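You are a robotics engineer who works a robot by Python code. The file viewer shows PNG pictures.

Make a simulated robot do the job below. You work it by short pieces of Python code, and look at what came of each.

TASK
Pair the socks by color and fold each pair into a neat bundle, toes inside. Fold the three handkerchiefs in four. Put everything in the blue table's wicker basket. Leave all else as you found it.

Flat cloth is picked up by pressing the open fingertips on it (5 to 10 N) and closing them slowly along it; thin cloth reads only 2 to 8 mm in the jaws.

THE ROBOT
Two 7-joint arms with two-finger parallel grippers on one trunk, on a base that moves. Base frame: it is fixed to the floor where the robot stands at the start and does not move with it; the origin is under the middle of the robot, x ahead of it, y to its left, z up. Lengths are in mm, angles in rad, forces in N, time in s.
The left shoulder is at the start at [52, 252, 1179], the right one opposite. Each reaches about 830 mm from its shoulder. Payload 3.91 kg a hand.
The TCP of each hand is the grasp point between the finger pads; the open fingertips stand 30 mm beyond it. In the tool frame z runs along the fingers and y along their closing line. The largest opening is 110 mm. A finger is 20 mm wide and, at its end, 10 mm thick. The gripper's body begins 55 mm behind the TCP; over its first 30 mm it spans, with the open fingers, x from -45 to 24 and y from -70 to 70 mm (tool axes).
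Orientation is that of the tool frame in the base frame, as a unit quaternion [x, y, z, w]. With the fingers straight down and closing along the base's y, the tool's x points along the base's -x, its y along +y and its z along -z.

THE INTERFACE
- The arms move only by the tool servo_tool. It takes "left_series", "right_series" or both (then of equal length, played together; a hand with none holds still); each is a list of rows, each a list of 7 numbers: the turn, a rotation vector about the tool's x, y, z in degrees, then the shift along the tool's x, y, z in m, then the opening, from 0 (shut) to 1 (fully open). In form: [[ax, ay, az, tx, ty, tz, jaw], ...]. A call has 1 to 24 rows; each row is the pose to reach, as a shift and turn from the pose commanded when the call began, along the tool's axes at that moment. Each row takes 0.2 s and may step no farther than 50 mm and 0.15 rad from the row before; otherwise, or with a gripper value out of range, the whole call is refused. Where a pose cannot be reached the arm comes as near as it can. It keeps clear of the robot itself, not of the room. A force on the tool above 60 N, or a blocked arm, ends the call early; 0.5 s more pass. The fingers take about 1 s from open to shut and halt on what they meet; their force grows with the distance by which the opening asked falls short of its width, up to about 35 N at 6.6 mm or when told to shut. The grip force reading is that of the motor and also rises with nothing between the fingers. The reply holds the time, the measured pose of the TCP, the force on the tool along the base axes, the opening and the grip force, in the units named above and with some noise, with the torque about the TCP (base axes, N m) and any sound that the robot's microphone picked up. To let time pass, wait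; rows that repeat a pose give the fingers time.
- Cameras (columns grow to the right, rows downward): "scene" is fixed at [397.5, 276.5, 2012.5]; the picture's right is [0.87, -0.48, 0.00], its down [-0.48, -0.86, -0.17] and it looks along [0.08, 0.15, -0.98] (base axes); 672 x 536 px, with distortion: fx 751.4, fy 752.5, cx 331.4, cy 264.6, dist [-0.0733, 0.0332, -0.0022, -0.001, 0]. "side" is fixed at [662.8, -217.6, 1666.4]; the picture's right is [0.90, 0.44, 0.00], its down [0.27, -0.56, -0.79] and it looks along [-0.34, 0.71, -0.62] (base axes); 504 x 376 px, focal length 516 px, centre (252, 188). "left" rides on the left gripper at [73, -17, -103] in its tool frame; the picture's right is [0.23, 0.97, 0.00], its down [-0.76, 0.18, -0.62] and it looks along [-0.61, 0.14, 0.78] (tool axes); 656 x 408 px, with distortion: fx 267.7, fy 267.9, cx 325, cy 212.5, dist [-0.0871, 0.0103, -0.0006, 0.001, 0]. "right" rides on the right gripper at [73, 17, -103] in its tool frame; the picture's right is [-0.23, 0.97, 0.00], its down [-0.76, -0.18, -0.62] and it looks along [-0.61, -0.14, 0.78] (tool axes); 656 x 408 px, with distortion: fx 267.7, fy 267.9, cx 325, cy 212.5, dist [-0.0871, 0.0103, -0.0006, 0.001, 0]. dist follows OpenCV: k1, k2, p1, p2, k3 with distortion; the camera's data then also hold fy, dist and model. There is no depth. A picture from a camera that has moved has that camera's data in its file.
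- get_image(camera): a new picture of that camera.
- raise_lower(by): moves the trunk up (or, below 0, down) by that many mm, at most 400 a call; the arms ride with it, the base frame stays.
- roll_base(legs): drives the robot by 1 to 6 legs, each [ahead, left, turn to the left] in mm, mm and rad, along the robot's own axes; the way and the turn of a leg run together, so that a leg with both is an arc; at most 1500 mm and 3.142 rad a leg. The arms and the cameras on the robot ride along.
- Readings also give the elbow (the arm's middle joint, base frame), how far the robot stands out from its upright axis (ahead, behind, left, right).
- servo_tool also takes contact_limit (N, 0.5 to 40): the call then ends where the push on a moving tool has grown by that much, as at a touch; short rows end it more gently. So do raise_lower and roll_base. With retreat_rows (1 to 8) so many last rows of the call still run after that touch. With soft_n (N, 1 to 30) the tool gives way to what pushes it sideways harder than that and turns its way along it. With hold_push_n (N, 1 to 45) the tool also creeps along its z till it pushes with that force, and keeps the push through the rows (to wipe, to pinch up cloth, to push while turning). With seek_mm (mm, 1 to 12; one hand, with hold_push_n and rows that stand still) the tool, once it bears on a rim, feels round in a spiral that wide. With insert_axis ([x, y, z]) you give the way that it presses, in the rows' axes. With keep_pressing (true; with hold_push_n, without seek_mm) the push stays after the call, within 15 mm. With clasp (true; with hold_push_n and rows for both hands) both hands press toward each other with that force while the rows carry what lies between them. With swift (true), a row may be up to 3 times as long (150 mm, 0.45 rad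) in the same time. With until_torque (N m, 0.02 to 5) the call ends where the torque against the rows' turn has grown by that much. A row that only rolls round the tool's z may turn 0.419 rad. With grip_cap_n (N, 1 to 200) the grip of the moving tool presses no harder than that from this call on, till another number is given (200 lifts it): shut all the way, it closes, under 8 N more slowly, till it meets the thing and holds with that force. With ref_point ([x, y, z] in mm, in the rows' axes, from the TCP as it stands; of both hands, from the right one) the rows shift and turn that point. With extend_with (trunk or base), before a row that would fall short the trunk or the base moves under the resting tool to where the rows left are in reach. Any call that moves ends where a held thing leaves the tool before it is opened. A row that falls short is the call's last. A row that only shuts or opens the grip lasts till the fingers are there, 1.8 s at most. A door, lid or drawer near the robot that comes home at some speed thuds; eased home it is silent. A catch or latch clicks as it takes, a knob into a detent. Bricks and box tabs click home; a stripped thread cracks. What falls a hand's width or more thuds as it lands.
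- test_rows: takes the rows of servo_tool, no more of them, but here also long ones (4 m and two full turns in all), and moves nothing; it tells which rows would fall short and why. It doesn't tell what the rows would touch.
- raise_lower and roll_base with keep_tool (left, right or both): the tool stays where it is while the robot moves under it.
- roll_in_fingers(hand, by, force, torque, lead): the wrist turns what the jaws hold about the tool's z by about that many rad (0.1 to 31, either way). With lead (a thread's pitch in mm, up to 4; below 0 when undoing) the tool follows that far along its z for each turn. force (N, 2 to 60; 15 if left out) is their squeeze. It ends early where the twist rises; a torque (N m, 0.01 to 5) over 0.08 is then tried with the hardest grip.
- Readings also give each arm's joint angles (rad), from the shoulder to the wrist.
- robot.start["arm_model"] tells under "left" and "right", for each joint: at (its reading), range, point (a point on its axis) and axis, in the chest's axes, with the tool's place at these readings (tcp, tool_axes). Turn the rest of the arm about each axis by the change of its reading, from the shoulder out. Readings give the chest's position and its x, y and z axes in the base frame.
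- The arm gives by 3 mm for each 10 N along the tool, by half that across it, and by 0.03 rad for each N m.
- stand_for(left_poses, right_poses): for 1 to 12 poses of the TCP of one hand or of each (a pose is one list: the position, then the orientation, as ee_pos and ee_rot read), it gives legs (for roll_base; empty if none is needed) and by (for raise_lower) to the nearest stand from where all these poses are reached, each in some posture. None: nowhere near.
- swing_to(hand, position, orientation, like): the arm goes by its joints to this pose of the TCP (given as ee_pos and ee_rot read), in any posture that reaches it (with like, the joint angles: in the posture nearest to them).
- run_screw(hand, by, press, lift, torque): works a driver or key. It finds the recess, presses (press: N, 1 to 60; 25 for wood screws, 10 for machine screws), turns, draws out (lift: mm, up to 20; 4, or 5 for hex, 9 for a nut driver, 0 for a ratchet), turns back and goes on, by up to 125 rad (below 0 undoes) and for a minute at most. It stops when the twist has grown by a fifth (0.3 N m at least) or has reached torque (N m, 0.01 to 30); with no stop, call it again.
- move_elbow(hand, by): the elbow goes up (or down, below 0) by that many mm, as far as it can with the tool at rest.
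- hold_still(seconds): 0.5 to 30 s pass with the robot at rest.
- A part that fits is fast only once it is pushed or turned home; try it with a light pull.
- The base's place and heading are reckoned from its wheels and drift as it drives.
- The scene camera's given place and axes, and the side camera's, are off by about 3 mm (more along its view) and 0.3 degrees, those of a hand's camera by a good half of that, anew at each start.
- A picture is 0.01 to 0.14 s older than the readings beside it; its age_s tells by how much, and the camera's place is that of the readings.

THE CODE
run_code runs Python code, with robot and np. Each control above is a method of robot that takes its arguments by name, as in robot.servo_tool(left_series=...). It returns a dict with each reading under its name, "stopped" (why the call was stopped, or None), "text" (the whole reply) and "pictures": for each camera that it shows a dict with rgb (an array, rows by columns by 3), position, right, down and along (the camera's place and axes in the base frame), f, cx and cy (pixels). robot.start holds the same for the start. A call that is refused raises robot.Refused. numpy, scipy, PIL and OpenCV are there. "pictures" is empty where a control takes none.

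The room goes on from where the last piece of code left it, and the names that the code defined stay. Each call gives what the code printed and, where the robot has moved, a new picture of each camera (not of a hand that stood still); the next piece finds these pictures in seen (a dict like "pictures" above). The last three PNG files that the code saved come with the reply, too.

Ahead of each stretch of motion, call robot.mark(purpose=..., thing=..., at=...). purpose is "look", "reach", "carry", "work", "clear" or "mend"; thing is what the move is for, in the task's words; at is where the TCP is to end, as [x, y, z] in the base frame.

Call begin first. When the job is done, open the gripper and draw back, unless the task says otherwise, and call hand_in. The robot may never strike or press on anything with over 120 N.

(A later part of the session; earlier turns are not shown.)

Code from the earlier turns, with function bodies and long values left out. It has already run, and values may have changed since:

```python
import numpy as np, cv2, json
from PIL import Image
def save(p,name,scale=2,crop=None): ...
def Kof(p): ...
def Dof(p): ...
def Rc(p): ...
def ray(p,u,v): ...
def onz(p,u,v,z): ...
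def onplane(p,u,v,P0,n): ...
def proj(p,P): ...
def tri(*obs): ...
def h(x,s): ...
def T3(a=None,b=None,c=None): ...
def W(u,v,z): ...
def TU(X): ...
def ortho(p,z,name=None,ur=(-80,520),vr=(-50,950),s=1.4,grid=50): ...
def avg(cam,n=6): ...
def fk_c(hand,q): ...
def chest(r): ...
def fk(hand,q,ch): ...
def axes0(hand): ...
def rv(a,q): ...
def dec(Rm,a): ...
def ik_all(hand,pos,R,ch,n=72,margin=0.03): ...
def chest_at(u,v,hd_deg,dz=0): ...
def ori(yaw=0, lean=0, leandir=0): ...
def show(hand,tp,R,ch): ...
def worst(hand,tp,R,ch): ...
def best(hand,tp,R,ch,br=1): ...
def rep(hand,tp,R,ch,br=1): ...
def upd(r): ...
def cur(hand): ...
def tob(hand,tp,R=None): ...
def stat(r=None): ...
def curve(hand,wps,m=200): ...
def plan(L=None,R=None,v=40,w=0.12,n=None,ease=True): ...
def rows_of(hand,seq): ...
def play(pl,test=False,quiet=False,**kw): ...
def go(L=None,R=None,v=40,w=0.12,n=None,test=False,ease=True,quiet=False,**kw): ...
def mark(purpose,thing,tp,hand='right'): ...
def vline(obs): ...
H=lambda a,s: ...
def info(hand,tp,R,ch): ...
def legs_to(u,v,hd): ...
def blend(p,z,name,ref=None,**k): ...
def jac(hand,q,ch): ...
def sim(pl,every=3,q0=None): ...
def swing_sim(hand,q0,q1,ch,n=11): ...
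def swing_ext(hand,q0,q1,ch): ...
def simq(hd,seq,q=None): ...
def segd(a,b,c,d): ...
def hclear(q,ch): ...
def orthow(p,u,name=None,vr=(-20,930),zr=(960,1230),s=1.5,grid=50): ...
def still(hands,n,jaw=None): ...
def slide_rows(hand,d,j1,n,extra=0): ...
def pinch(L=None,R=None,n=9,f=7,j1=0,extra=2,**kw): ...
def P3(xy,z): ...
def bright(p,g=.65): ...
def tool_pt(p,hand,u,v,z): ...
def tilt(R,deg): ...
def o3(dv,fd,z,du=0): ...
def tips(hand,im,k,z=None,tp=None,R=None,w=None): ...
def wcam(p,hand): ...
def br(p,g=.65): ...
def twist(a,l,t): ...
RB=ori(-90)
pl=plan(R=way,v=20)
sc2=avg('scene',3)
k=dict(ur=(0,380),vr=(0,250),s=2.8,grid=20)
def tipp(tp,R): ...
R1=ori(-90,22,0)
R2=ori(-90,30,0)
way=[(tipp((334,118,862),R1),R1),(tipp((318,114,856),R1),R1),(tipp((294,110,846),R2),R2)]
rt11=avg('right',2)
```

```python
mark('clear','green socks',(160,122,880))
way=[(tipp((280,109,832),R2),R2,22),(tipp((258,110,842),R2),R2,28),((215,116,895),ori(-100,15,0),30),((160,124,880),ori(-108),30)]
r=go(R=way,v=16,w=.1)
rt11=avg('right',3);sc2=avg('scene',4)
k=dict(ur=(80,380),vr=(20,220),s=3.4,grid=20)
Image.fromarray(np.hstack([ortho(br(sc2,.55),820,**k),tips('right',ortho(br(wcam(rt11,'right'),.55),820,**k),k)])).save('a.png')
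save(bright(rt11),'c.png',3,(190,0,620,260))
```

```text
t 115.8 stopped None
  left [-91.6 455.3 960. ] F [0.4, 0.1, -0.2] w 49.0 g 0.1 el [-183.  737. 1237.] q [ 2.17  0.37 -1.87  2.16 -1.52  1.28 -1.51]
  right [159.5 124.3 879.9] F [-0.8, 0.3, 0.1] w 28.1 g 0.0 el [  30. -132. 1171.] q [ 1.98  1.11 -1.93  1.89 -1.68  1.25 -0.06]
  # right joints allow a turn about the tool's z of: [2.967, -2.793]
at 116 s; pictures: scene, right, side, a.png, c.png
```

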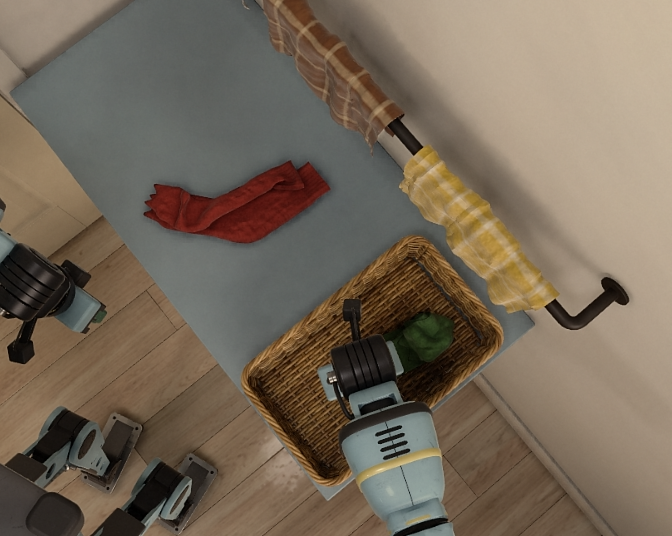

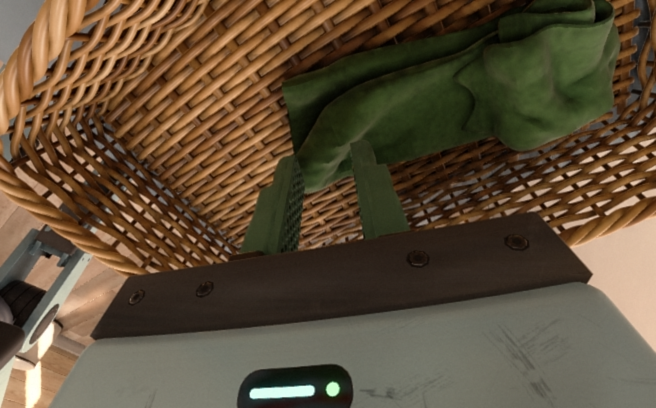

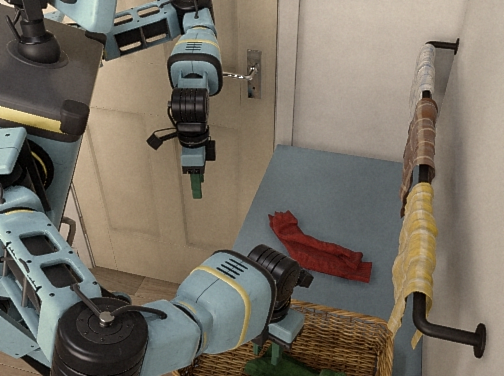

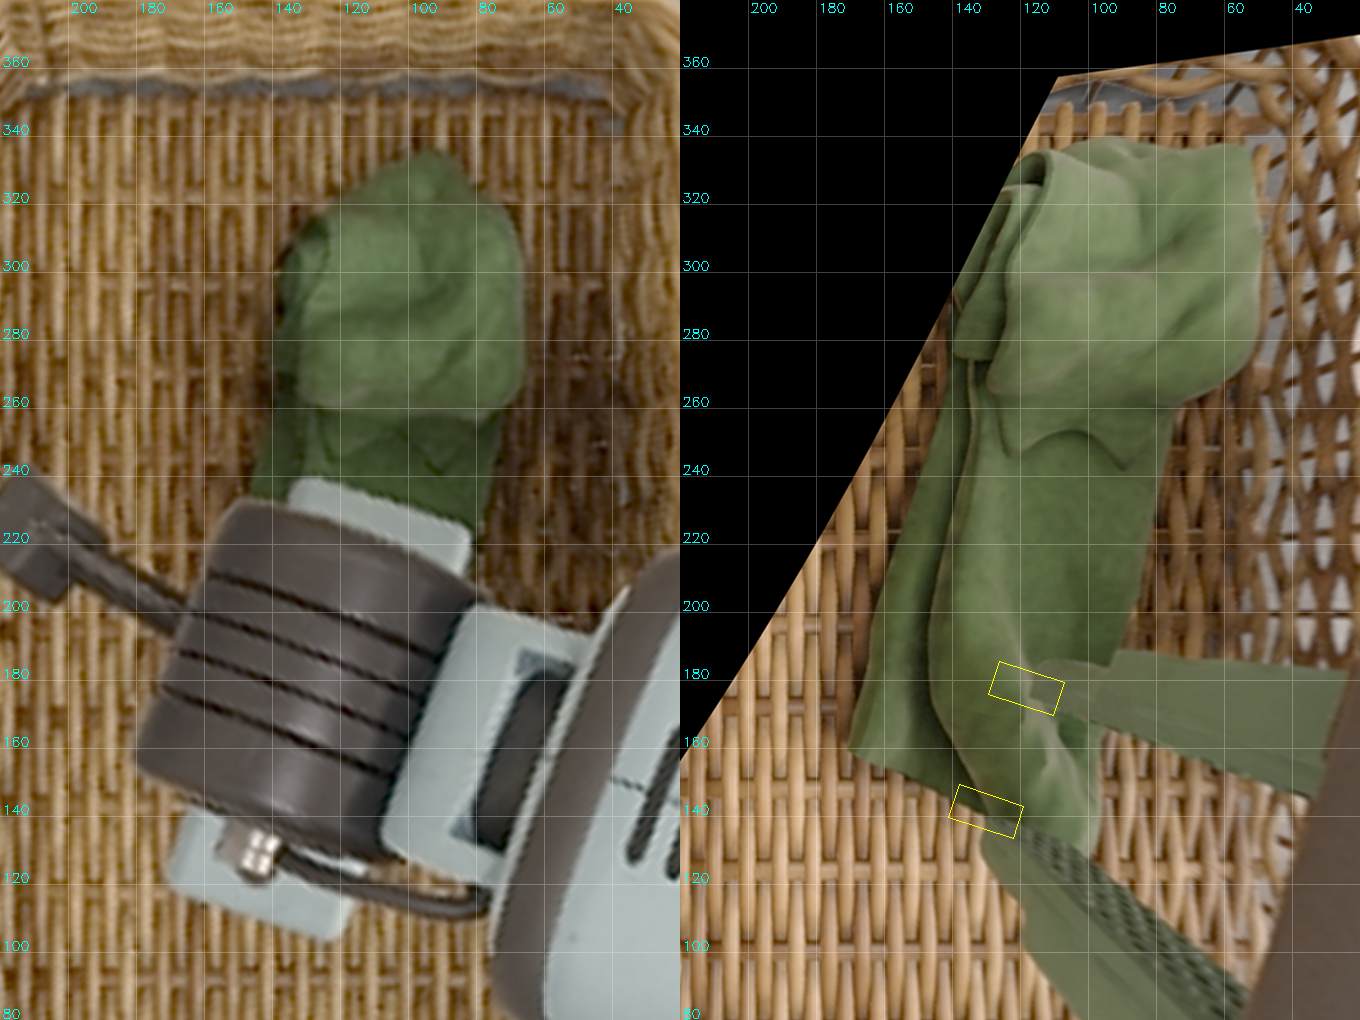

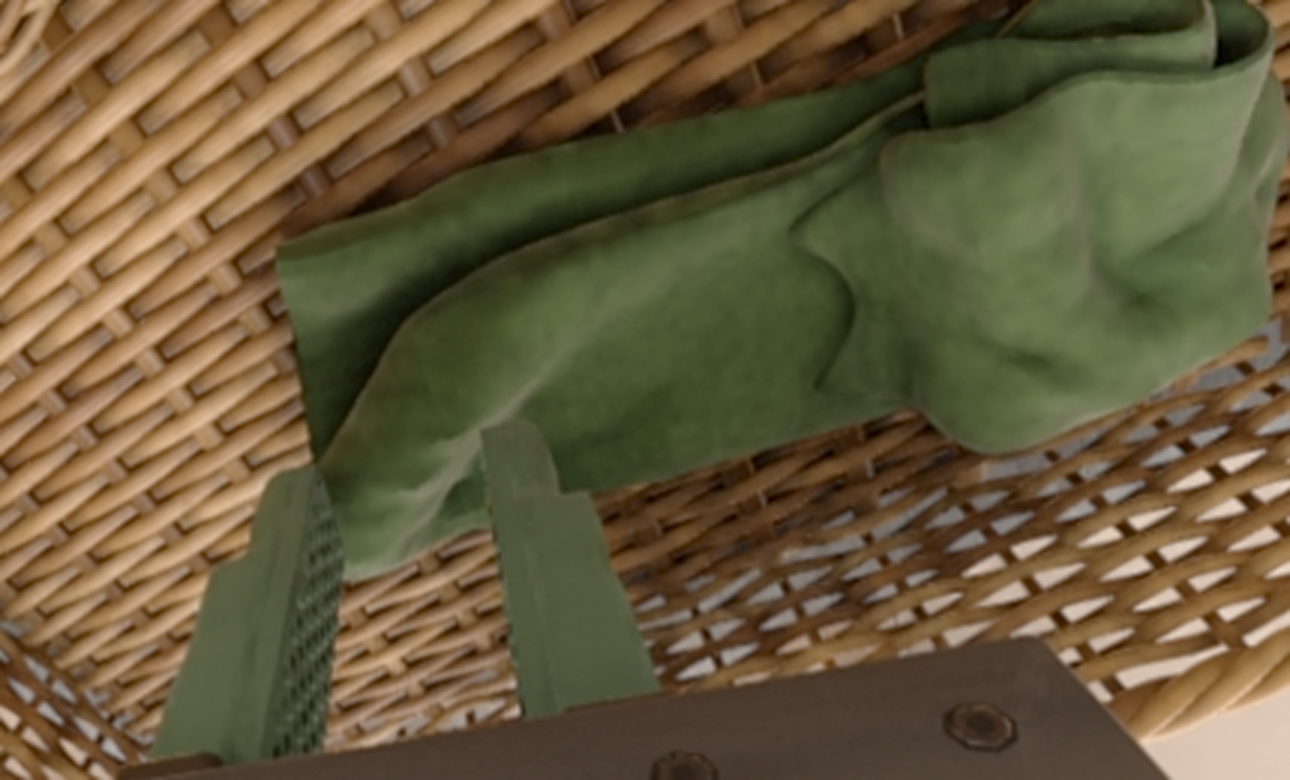

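```python
RC=tilt(ori(-108),-3)
mark('reach','green socks cuffs',(165,124,842))
r=go(R=[((166,124,853),RC,32)],n=3,quiet=True)
r=upd(robot.servo_tool(**still(('right',),4),hold_push_n=7));stat(r)
r=pinch(R=np.array([0.95,-0.31])*5,n=7,f=7,extra=2)
rt10=avg('right',2);save(bright(rt10),'a.png',4,(220,20,620,260))
```

```text
t 117.8 stopped None
  left [-91.8 455.5 960. ] F [0.5, 0.1, -0.2] w 49.0 g 0.0 el [-183.  737. 1237.] q [ 2.17  0.37 -1.87  2.16 -1.52  1.28 -1.51]
  right [166.4 123.7 844.6] F [-0.4, -0.2, 6.2] w 31.0 g 0.0 el [  35. -124. 1157.] q [ 1.91  1.08 -1.94  1.85 -1.77  1.17 -0.03]
  # right joints allow a turn about the tool's z of: [2.967, -2.967]
t 121.6 stopped None
  left [-91.9 455.5 960. ] F [0.5, 0.2, -0.2] w 49.0 g 0.1 el [-183.  737. 1237.] q [ 2.17  0.37 -1.87  2.16 -1.52  1.28 -1.51]
  right [171.  122.5 844.1] F [-2.7, -0.4, 7.9] w 4.3 g 34.9 el [  35. -124. 1156.] q [ 1.9   1.08 -1.94  1.83 -1.76  1.16 -0.05]
  # right joints allow a turn about the tool's z of: [2.967, -2.967]
at 122 s; pictures: scene, right, side, a.png
```

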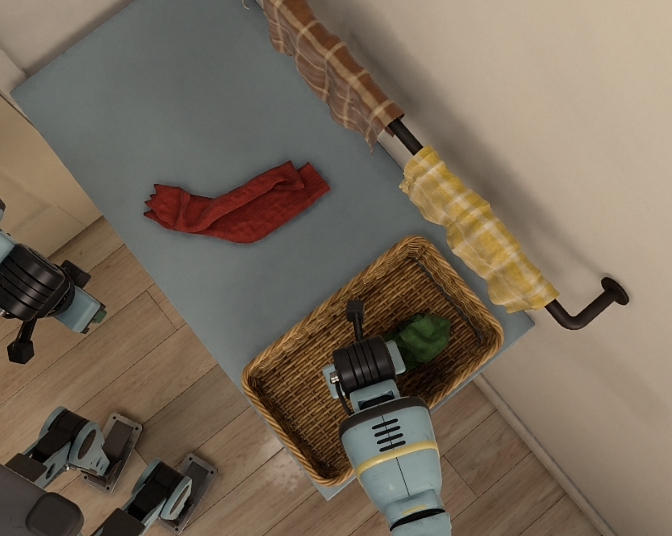

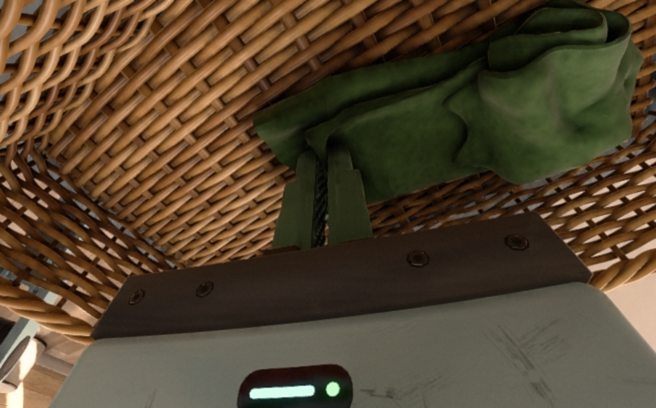

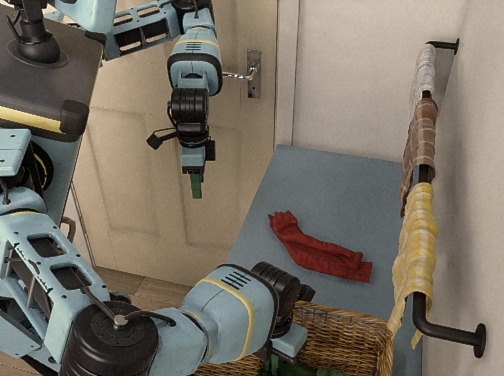

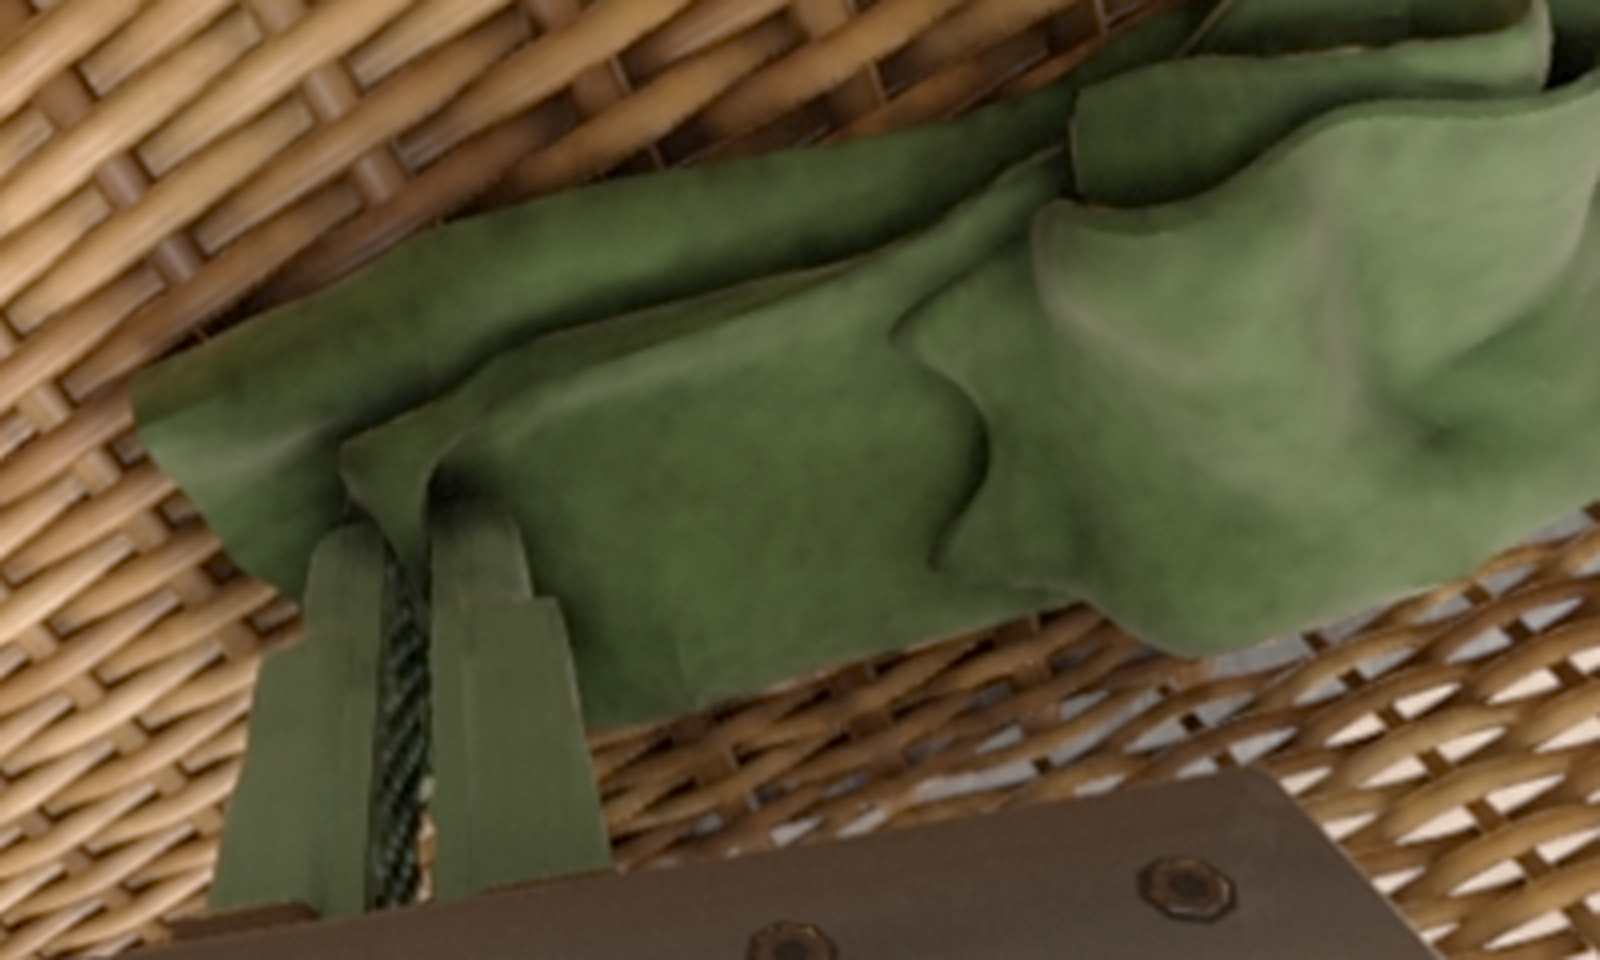

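```python
mark('work','green socks cuffs',(292,100,885))
r=go(R=[((177,121,872),RC),((208,114,898),ori(-104))],v=16)
rt10=avg('right',2);save(bright(rt10),'a.png',3,(160,0,620,260))
```

```text
t 123.4 stopped None
  left [-91.5 455.4 959.9] F [0.3, 0.1, -0.3] w 49.0 g 0.1 el [-183.  737. 1237.] q [ 2.17  0.37 -1.87  2.16 -1.52  1.28 -1.51]
  right [208.1 114.1 895.5] F [-0.8, 0.0, 0.1] w 4.3 g 35.3 el [  37. -122. 1171.] q [ 1.98  1.08 -1.86  1.71 -1.6   1.29 -0.29]
  # right joints allow a turn about the tool's z of: [3.142, -2.618]
at 123 s; pictures: scene, right, side, a.png
```

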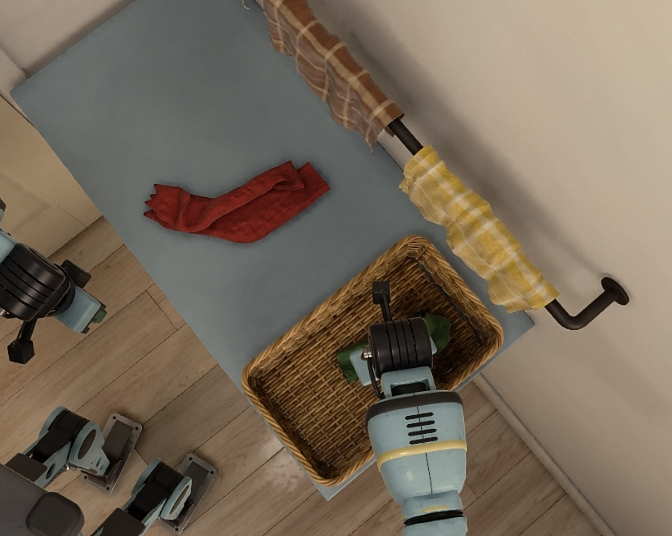

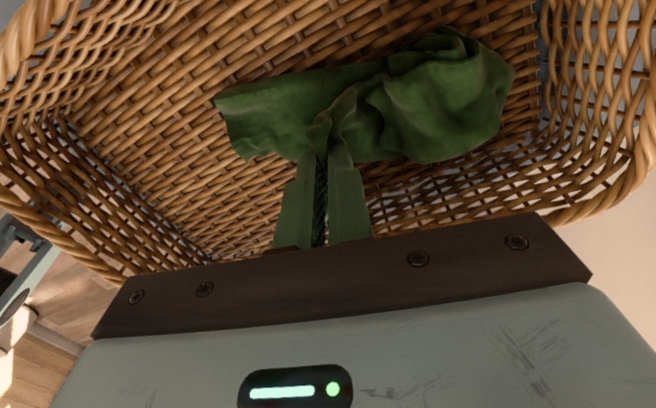

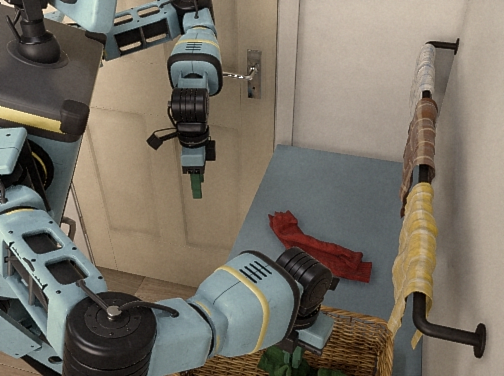

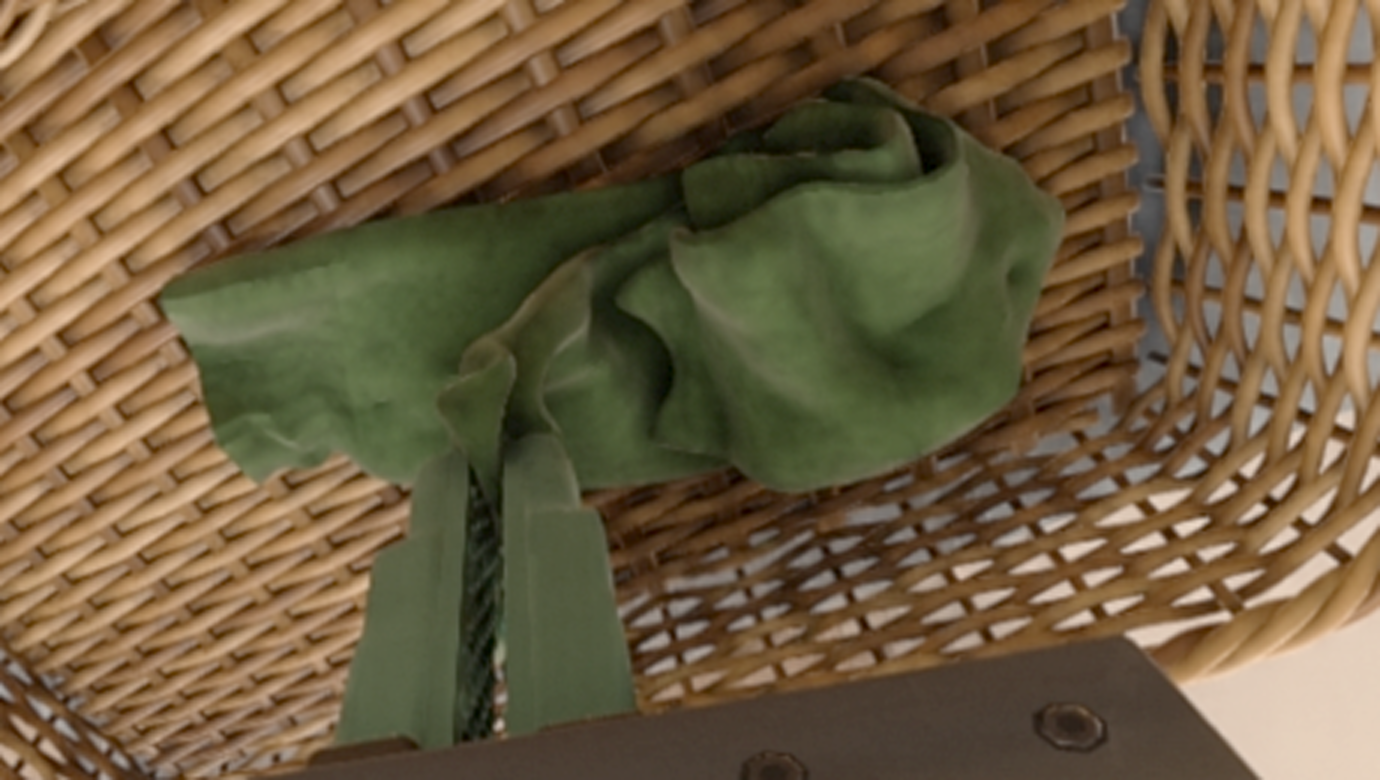

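```python
RD=ori(-100)
r=go(R=[((250,106,902),ori(-102)),((282,101,886),RD)],v=16,quiet=True)
r=go(R=[((287,100,864),RD)],n=3,ease=False,contact_limit=2)
p=cur('right')[0]
rt10=avg('right',1);save(bright(rt10),'b.png',3,(100,0,560,260))
r=go(R=[(p+(5,-1,3),RD,20),(p+(24,-4,5),ori(-100,4,0),24),(p+(20,-3,40),ori(-100,10,0),28),((230,115,915),ori(-104),30),((156,130,880),ori(-106),30)],v=20)
rt11=avg('right',3);sc2=avg('scene',4)
k=dict(ur=(80,380),vr=(20,220),s=3.4,grid=20)
Image.fromarray(np.hstack([ortho(br(sc2,.55),825,**k),tips('right',ortho(br(wcam(rt11,'right'),.55),815,**k),k)])).save('a.png')
save(bright(rt11),'c.png',3,(190,0,620,260))
```

```text
t 126.7 stopped None
  left [-91.6 455.4 959.9] F [0.1, -0.1, -0.2] w 49.0 g 0.1 el [-184.  736. 1238.] q [ 2.17  0.37 -1.87  2.16 -1.53  1.28 -1.51]
  right [286.5 100.1 864.2] F [-0.9, 0.4, 1.1] w 4.3 g 35.1 el [  61.  -76. 1155.] q [ 1.88  0.92 -1.85  1.28 -1.52  1.24 -0.64]
  # right joints allow a turn about the tool's z of: [3.665, -2.269]
t 129.7 stopped None
  left [-91.5 455.4 959.9] F [0.0, 0.1, -0.5] w 49.0 g 0.0 el [-184.  736. 1237.] q [ 2.17  0.37 -1.87  2.16 -1.52  1.28 -1.51]
  right [154.8 129.5 879.3] F [-0.5, -0.2, 0.0] w 28.3 g 0.1 el [  29. -132. 1167.] q [ 1.95  1.11 -1.89  1.91 -1.7   1.25 -0.08]
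  # right joints allow a turn about the tool's z of: [2.967, -2.793]
at 130 s; pictures: scene, right, side, b.png, a.png, c.png
```

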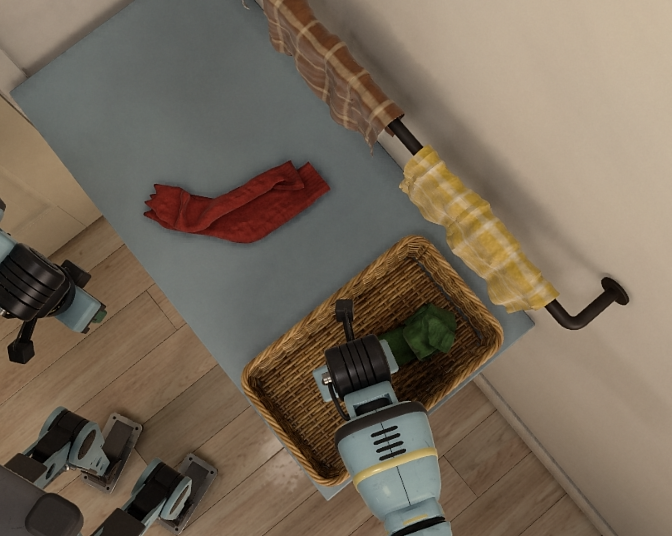

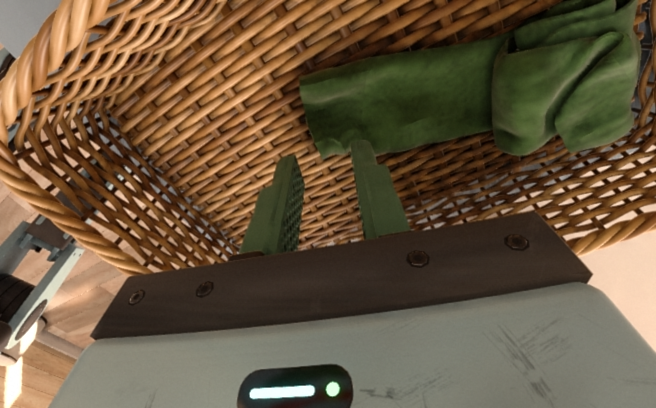

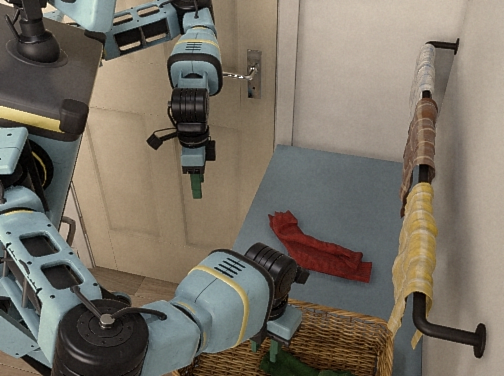

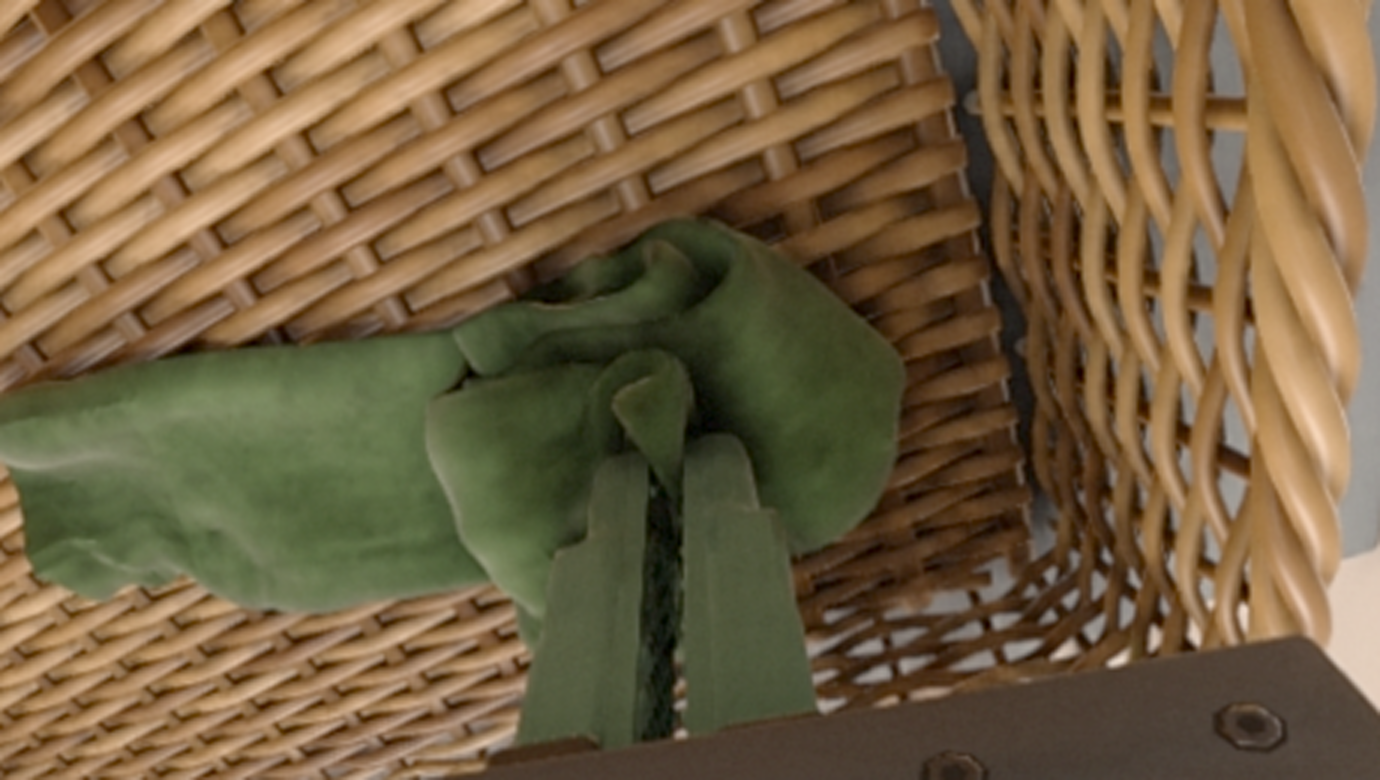

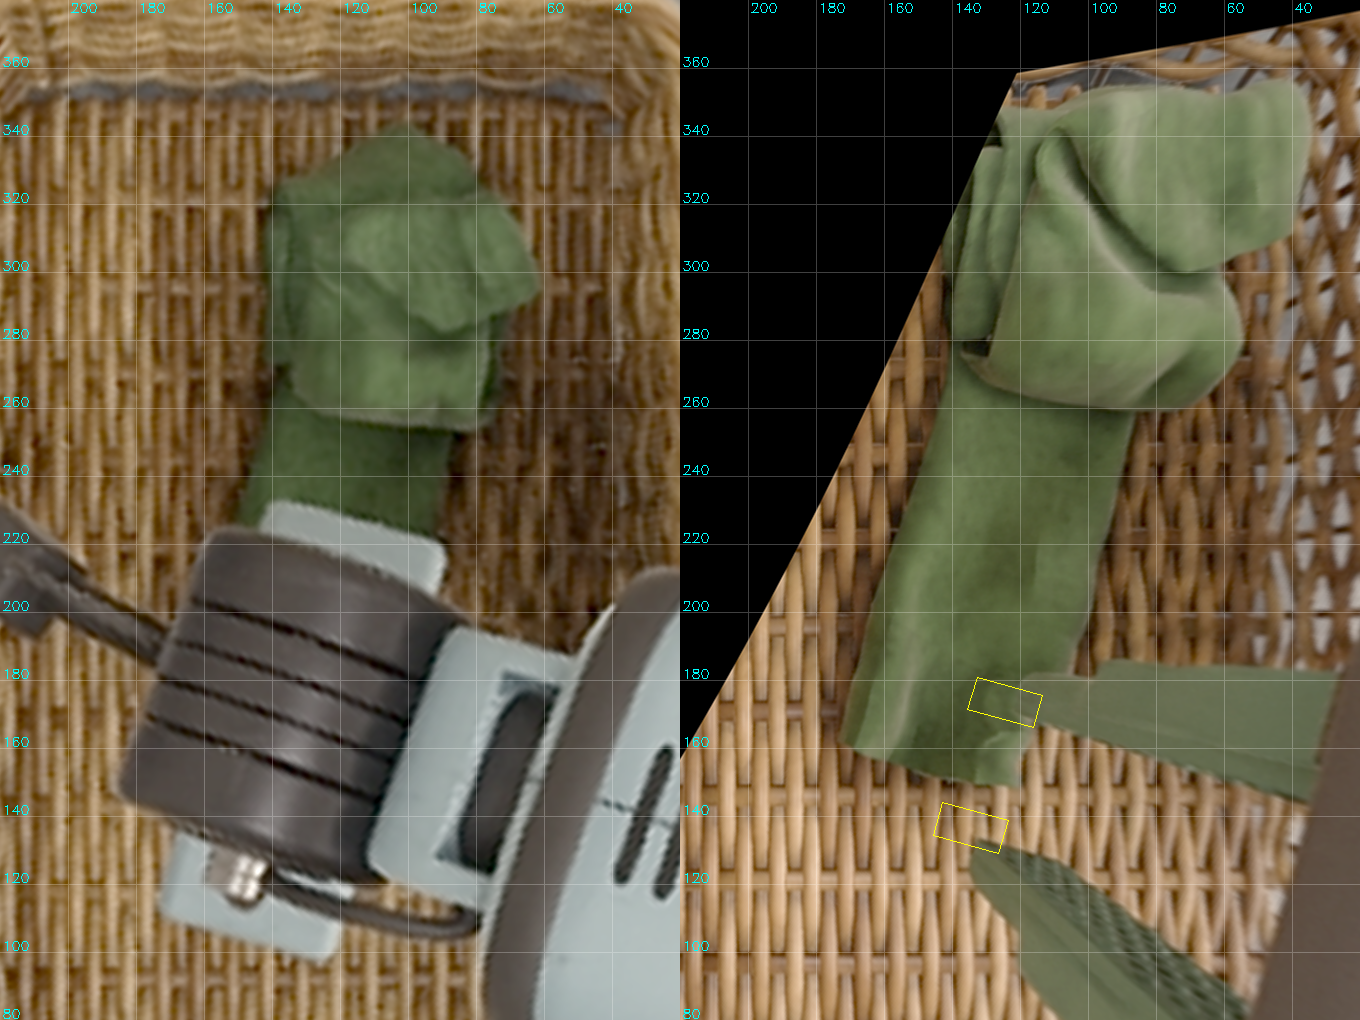

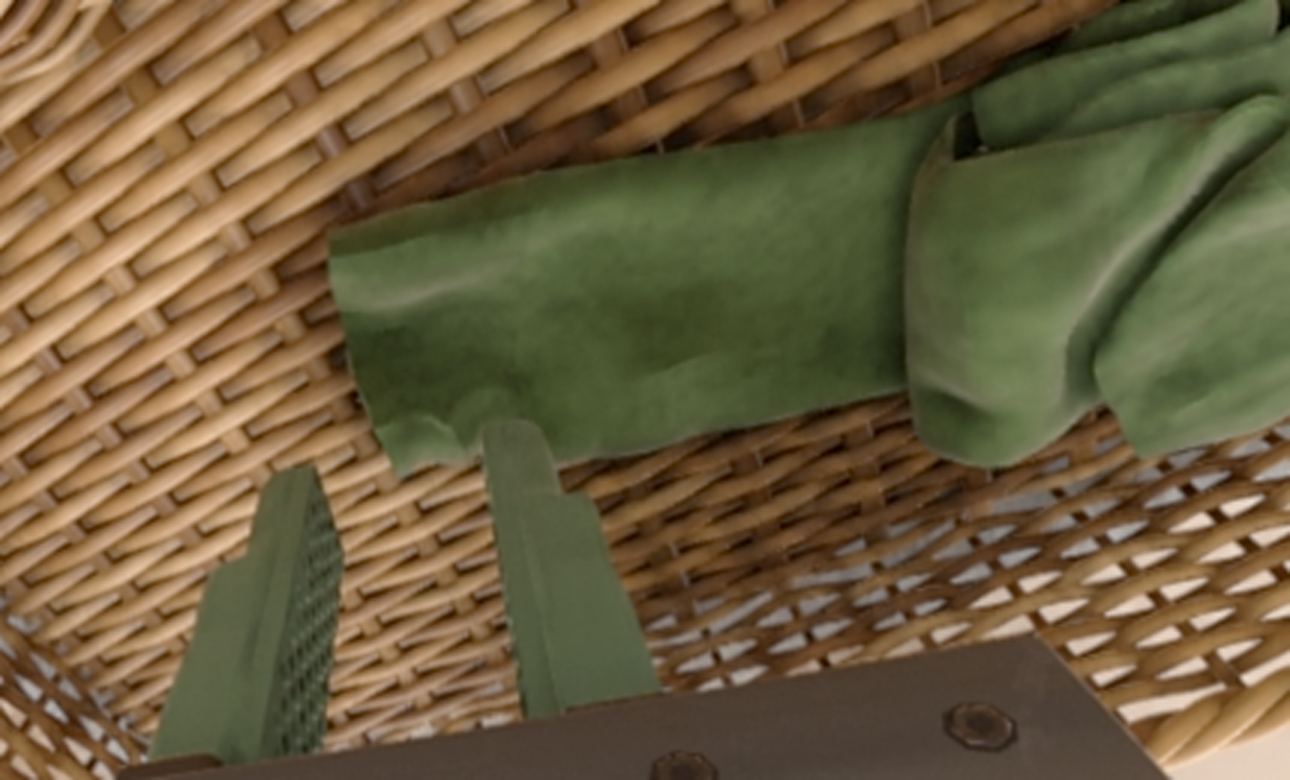

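```python
RC=tilt(ori(-106),-4)
mark('reach','green socks cuffs',(168,141,840))
r=go(R=[((171,140,846),RC,33)],n=4,quiet=True)
r=upd(robot.servo_tool(**still(('right',),4),hold_push_n=6));stat(r)
r=pinch(R=np.array([0.96,-0.28])*12,n=7,f=6,extra=2)
rt10=avg('right',2);save(bright(rt10),'a.png',3,(190,0,620,260))
```

```text
t 131.9 stopped None
  left [-91.8 455.4 959.8] F [0.2, 0.1, -0.4] w 49.0 g 0.0 el [-183.  736. 1237.] q [ 2.17  0.37 -1.87  2.16 -1.52  1.28 -1.51]
  right [172.1 139.5 843.1] F [-1.0, -0.9, 6.2] w 32.2 g 0.0 el [  43. -110. 1156.] q [ 1.9   1.03 -1.94  1.82 -1.78  1.17 -0.04]
  # right joints allow a turn about the tool's z of: [2.967, -2.967]
t 134.1 stopped None
  left [-92.  455.4 960. ] F [0.1, 0.3, -0.5] w 49.0 g 0.1 el [-184.  736. 1238.] q [ 2.17  0.37 -1.87  2.16 -1.52  1.28 -1.51]
  right [183.5 137.  842.6] F [-2.0, 0.4, 6.6] w 4.3 g 4.9 el [  45. -108. 1155.] q [ 1.89  1.02 -1.93  1.78 -1.77  1.16 -0.08]
  # right joints allow a turn about the tool's z of: [3.142, -2.967]
at 134 s; pictures: scene, right, side, a.png
```

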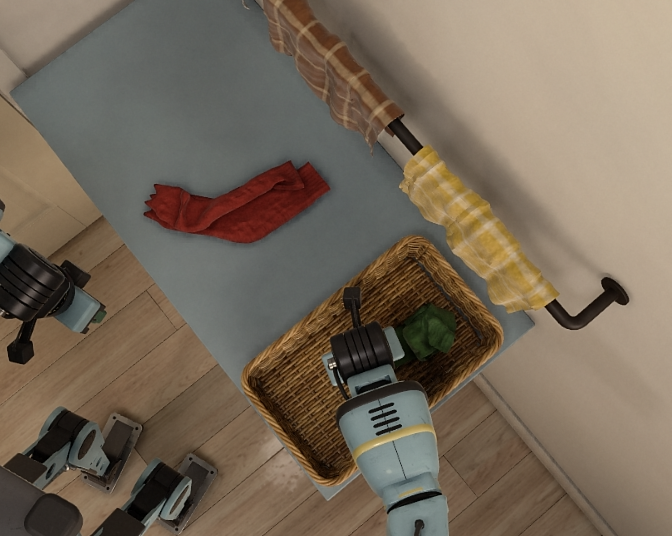

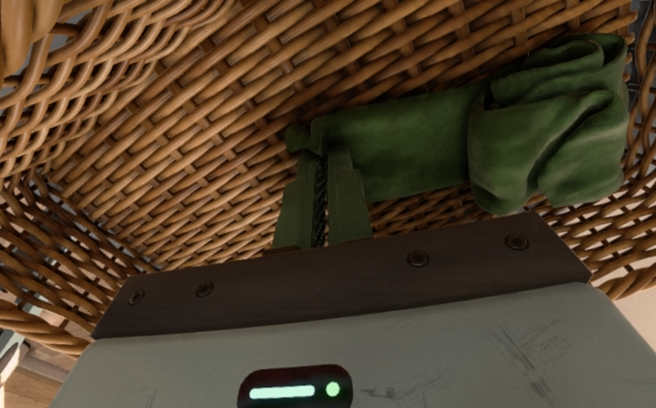

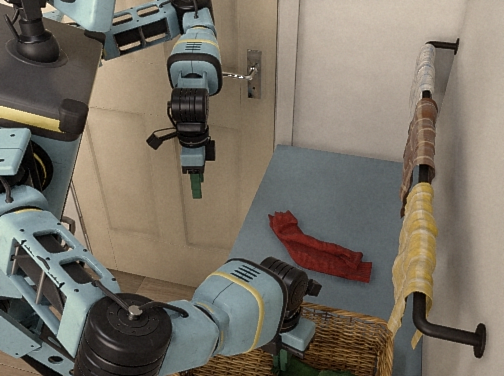

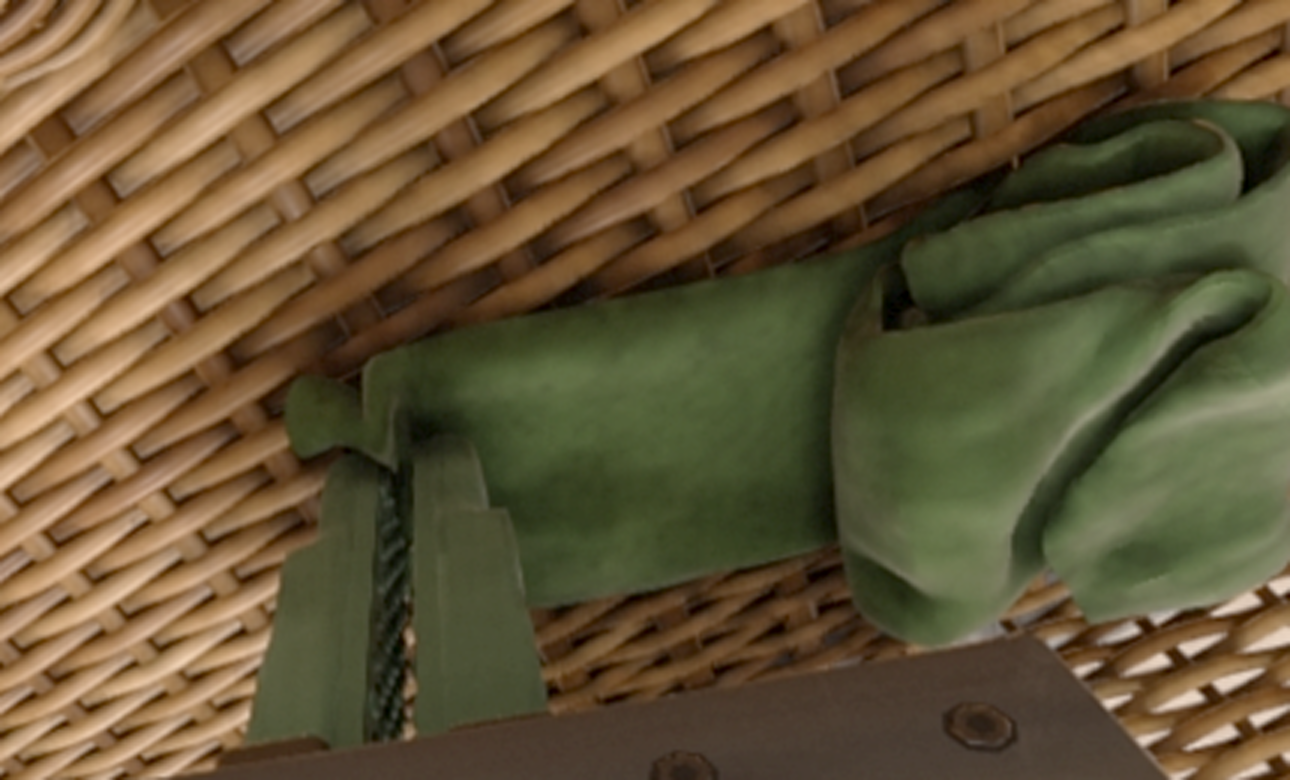

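```python
mark('work','green socks cuffs',(294,103,878))
RD=ori(-102)
r=go(R=[((193,134,876),RC),((226,123,905),ori(-104)),((264,112,907),ori(-103)),((290,105,888),RD)],v=17,quiet=True)
r=go(R=[((294,104,872),RD)],n=2,ease=False,contact_limit=2)
p=cur('right')[0]
rt10=avg('right',1);save(bright(rt10),'b.png',3,(100,0,560,260))
mark('clear','green socks',(200,330,960))
r=go(R=[(p+(6,-1,2),RD,20),(p+(30,-6,3),ori(-102,6,0),24),(p+(26,-3,45),ori(-102,14,0),28),((270,170,965),ori(-108,10,0),34),((215,300,965),ori(-120),40)],v=26)
sc2=avg('scene',6)
k=dict(ur=(200,380),vr=(20,220),s=4.5,grid=20)
ortho(br(sc2,.55),835,'a.png',**k)
```

```text
t 137.8 stopped None
  left [-91.5 455.4 959.9] F [0.0, 0.4, -0.5] w 49.0 g 0.0 el [-184.  736. 1237.] q [ 2.17  0.37 -1.87  2.16 -1.52  1.28 -1.51]
  right [293.4 104.2 872.4] F [-0.7, 0.0, 1.0] w 4.3 g 4.8 el [  63.  -71. 1154.] q [ 1.88  0.9  -1.82  1.25 -1.52  1.27 -0.61]
  # right joints allow a turn about the tool's z of: [3.665, -2.269]
t 141.1 stopped None
  left [-91.5 455.3 959.9] F [0.3, -0.2, -0.4] w 49.0 g 0.2 el [-184.  736. 1237.] q [ 2.17  0.37 -1.87  2.16 -1.52  1.28 -1.51]
  right [214.6 300.  965.1] F [-0.2, 0.3, 0.4] w 40.6 g 0.1 el [  90.   24. 1196.] q [ 2.04  0.61 -1.77  1.45 -1.48  1.43  0.18]
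  # right joints allow a turn about the tool's z of: [2.793, -3.142]
at 141 s; pictures: scene, right, side, b.png, a.png
```

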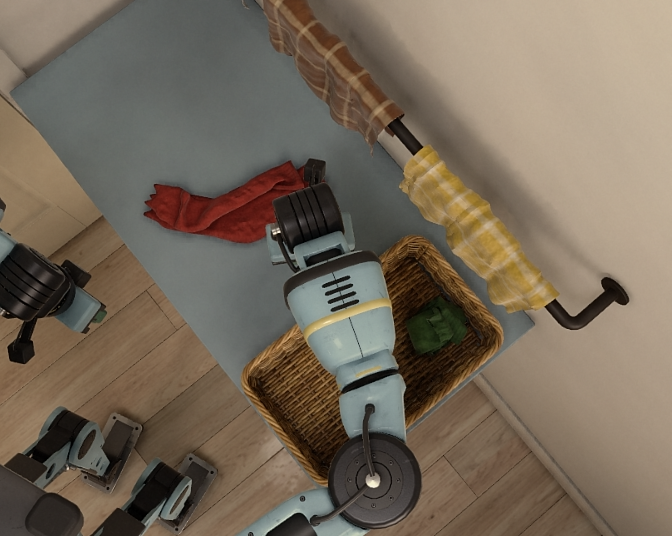

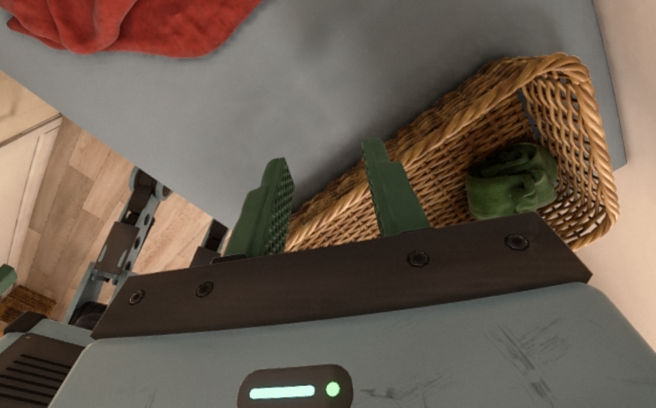

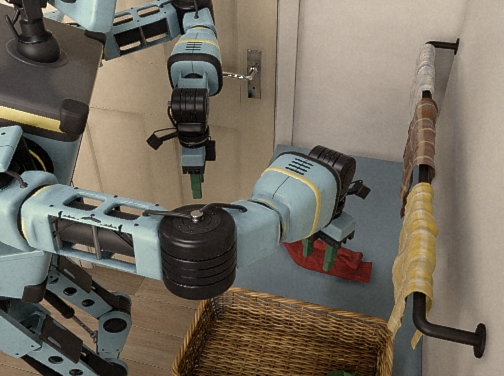

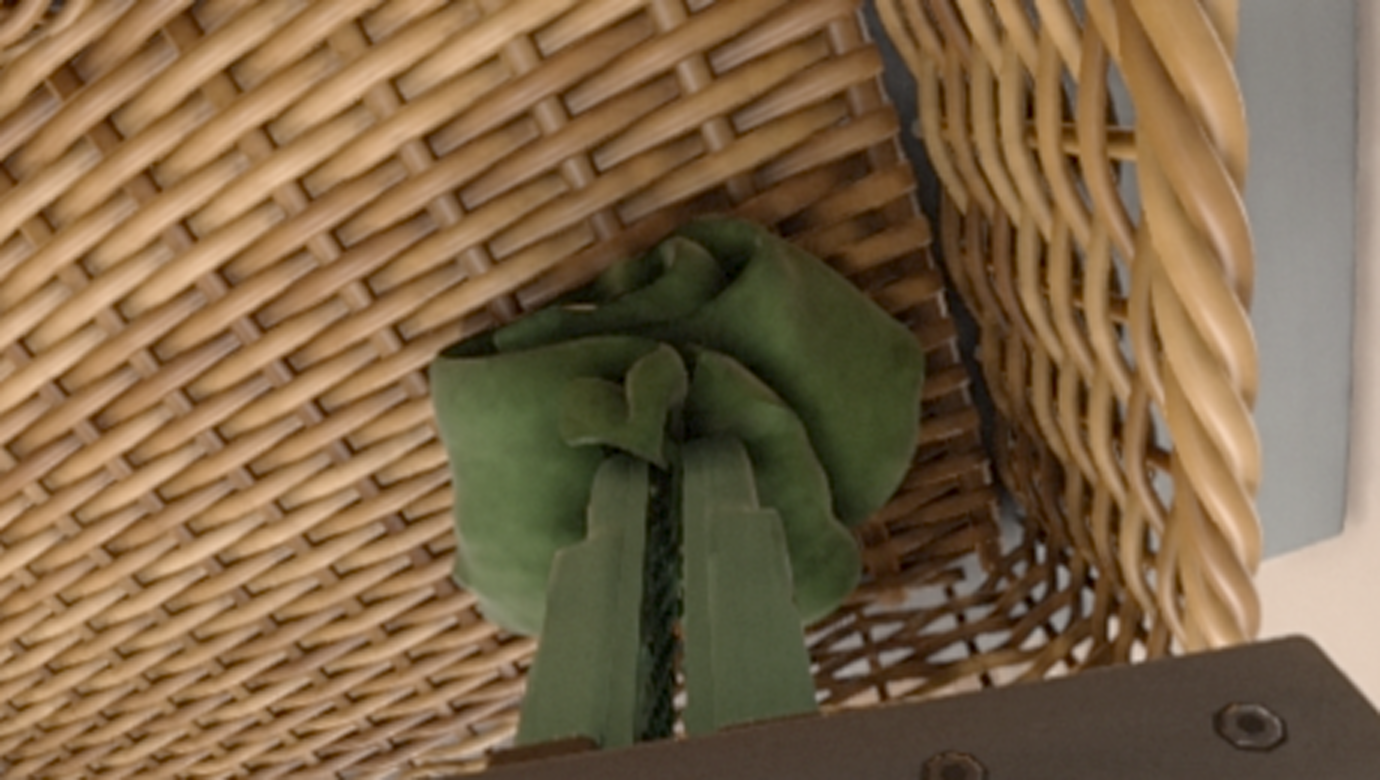

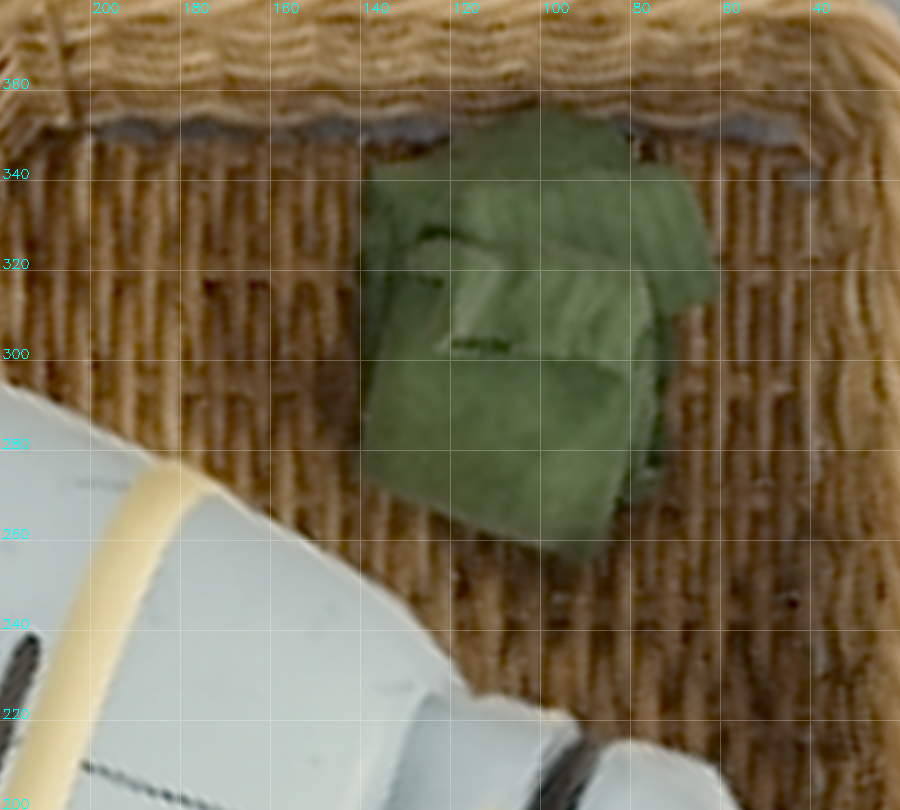

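```python
RG=ori(-145)
way=[((150,460,925),ori(-135),38),((100,541,862),RG,34)]
pl=plan(R=way,v=35);play(pl,test=True)
mark('reach','red socks',(100,541,835));r=play(pl)
rt9=avg('right',3)
k=dict(ur=(30,200),vr=(450,630),s=5,grid=20)
Image.fromarray(tips('right',ortho(br(wcam(rt9,'right'),.8),808,**k),k)).save('a.png')
```

```text
10 rows: every row is in reach
t 143.6 stopped None
  left [-91.4 455.3 960. ] F [0.2, 0.1, -0.3] w 49.0 g 0.1 el [-183.  736. 1238.] q [ 2.17  0.37 -1.87  2.16 -1.52  1.28 -1.51]
  right [100.9 541.  861.9] F [-0.7, 0.0, -0.2] w 34.6 g 0.1 el [  29.  254. 1128.] q [ 1.83 -0.12 -1.81  0.88 -1.54  1.31  0.8 ]
  # right joints allow a turn about the tool's z of: [2.094, -3.665]
at 144 s; pictures: scene, right, side, a.png
```

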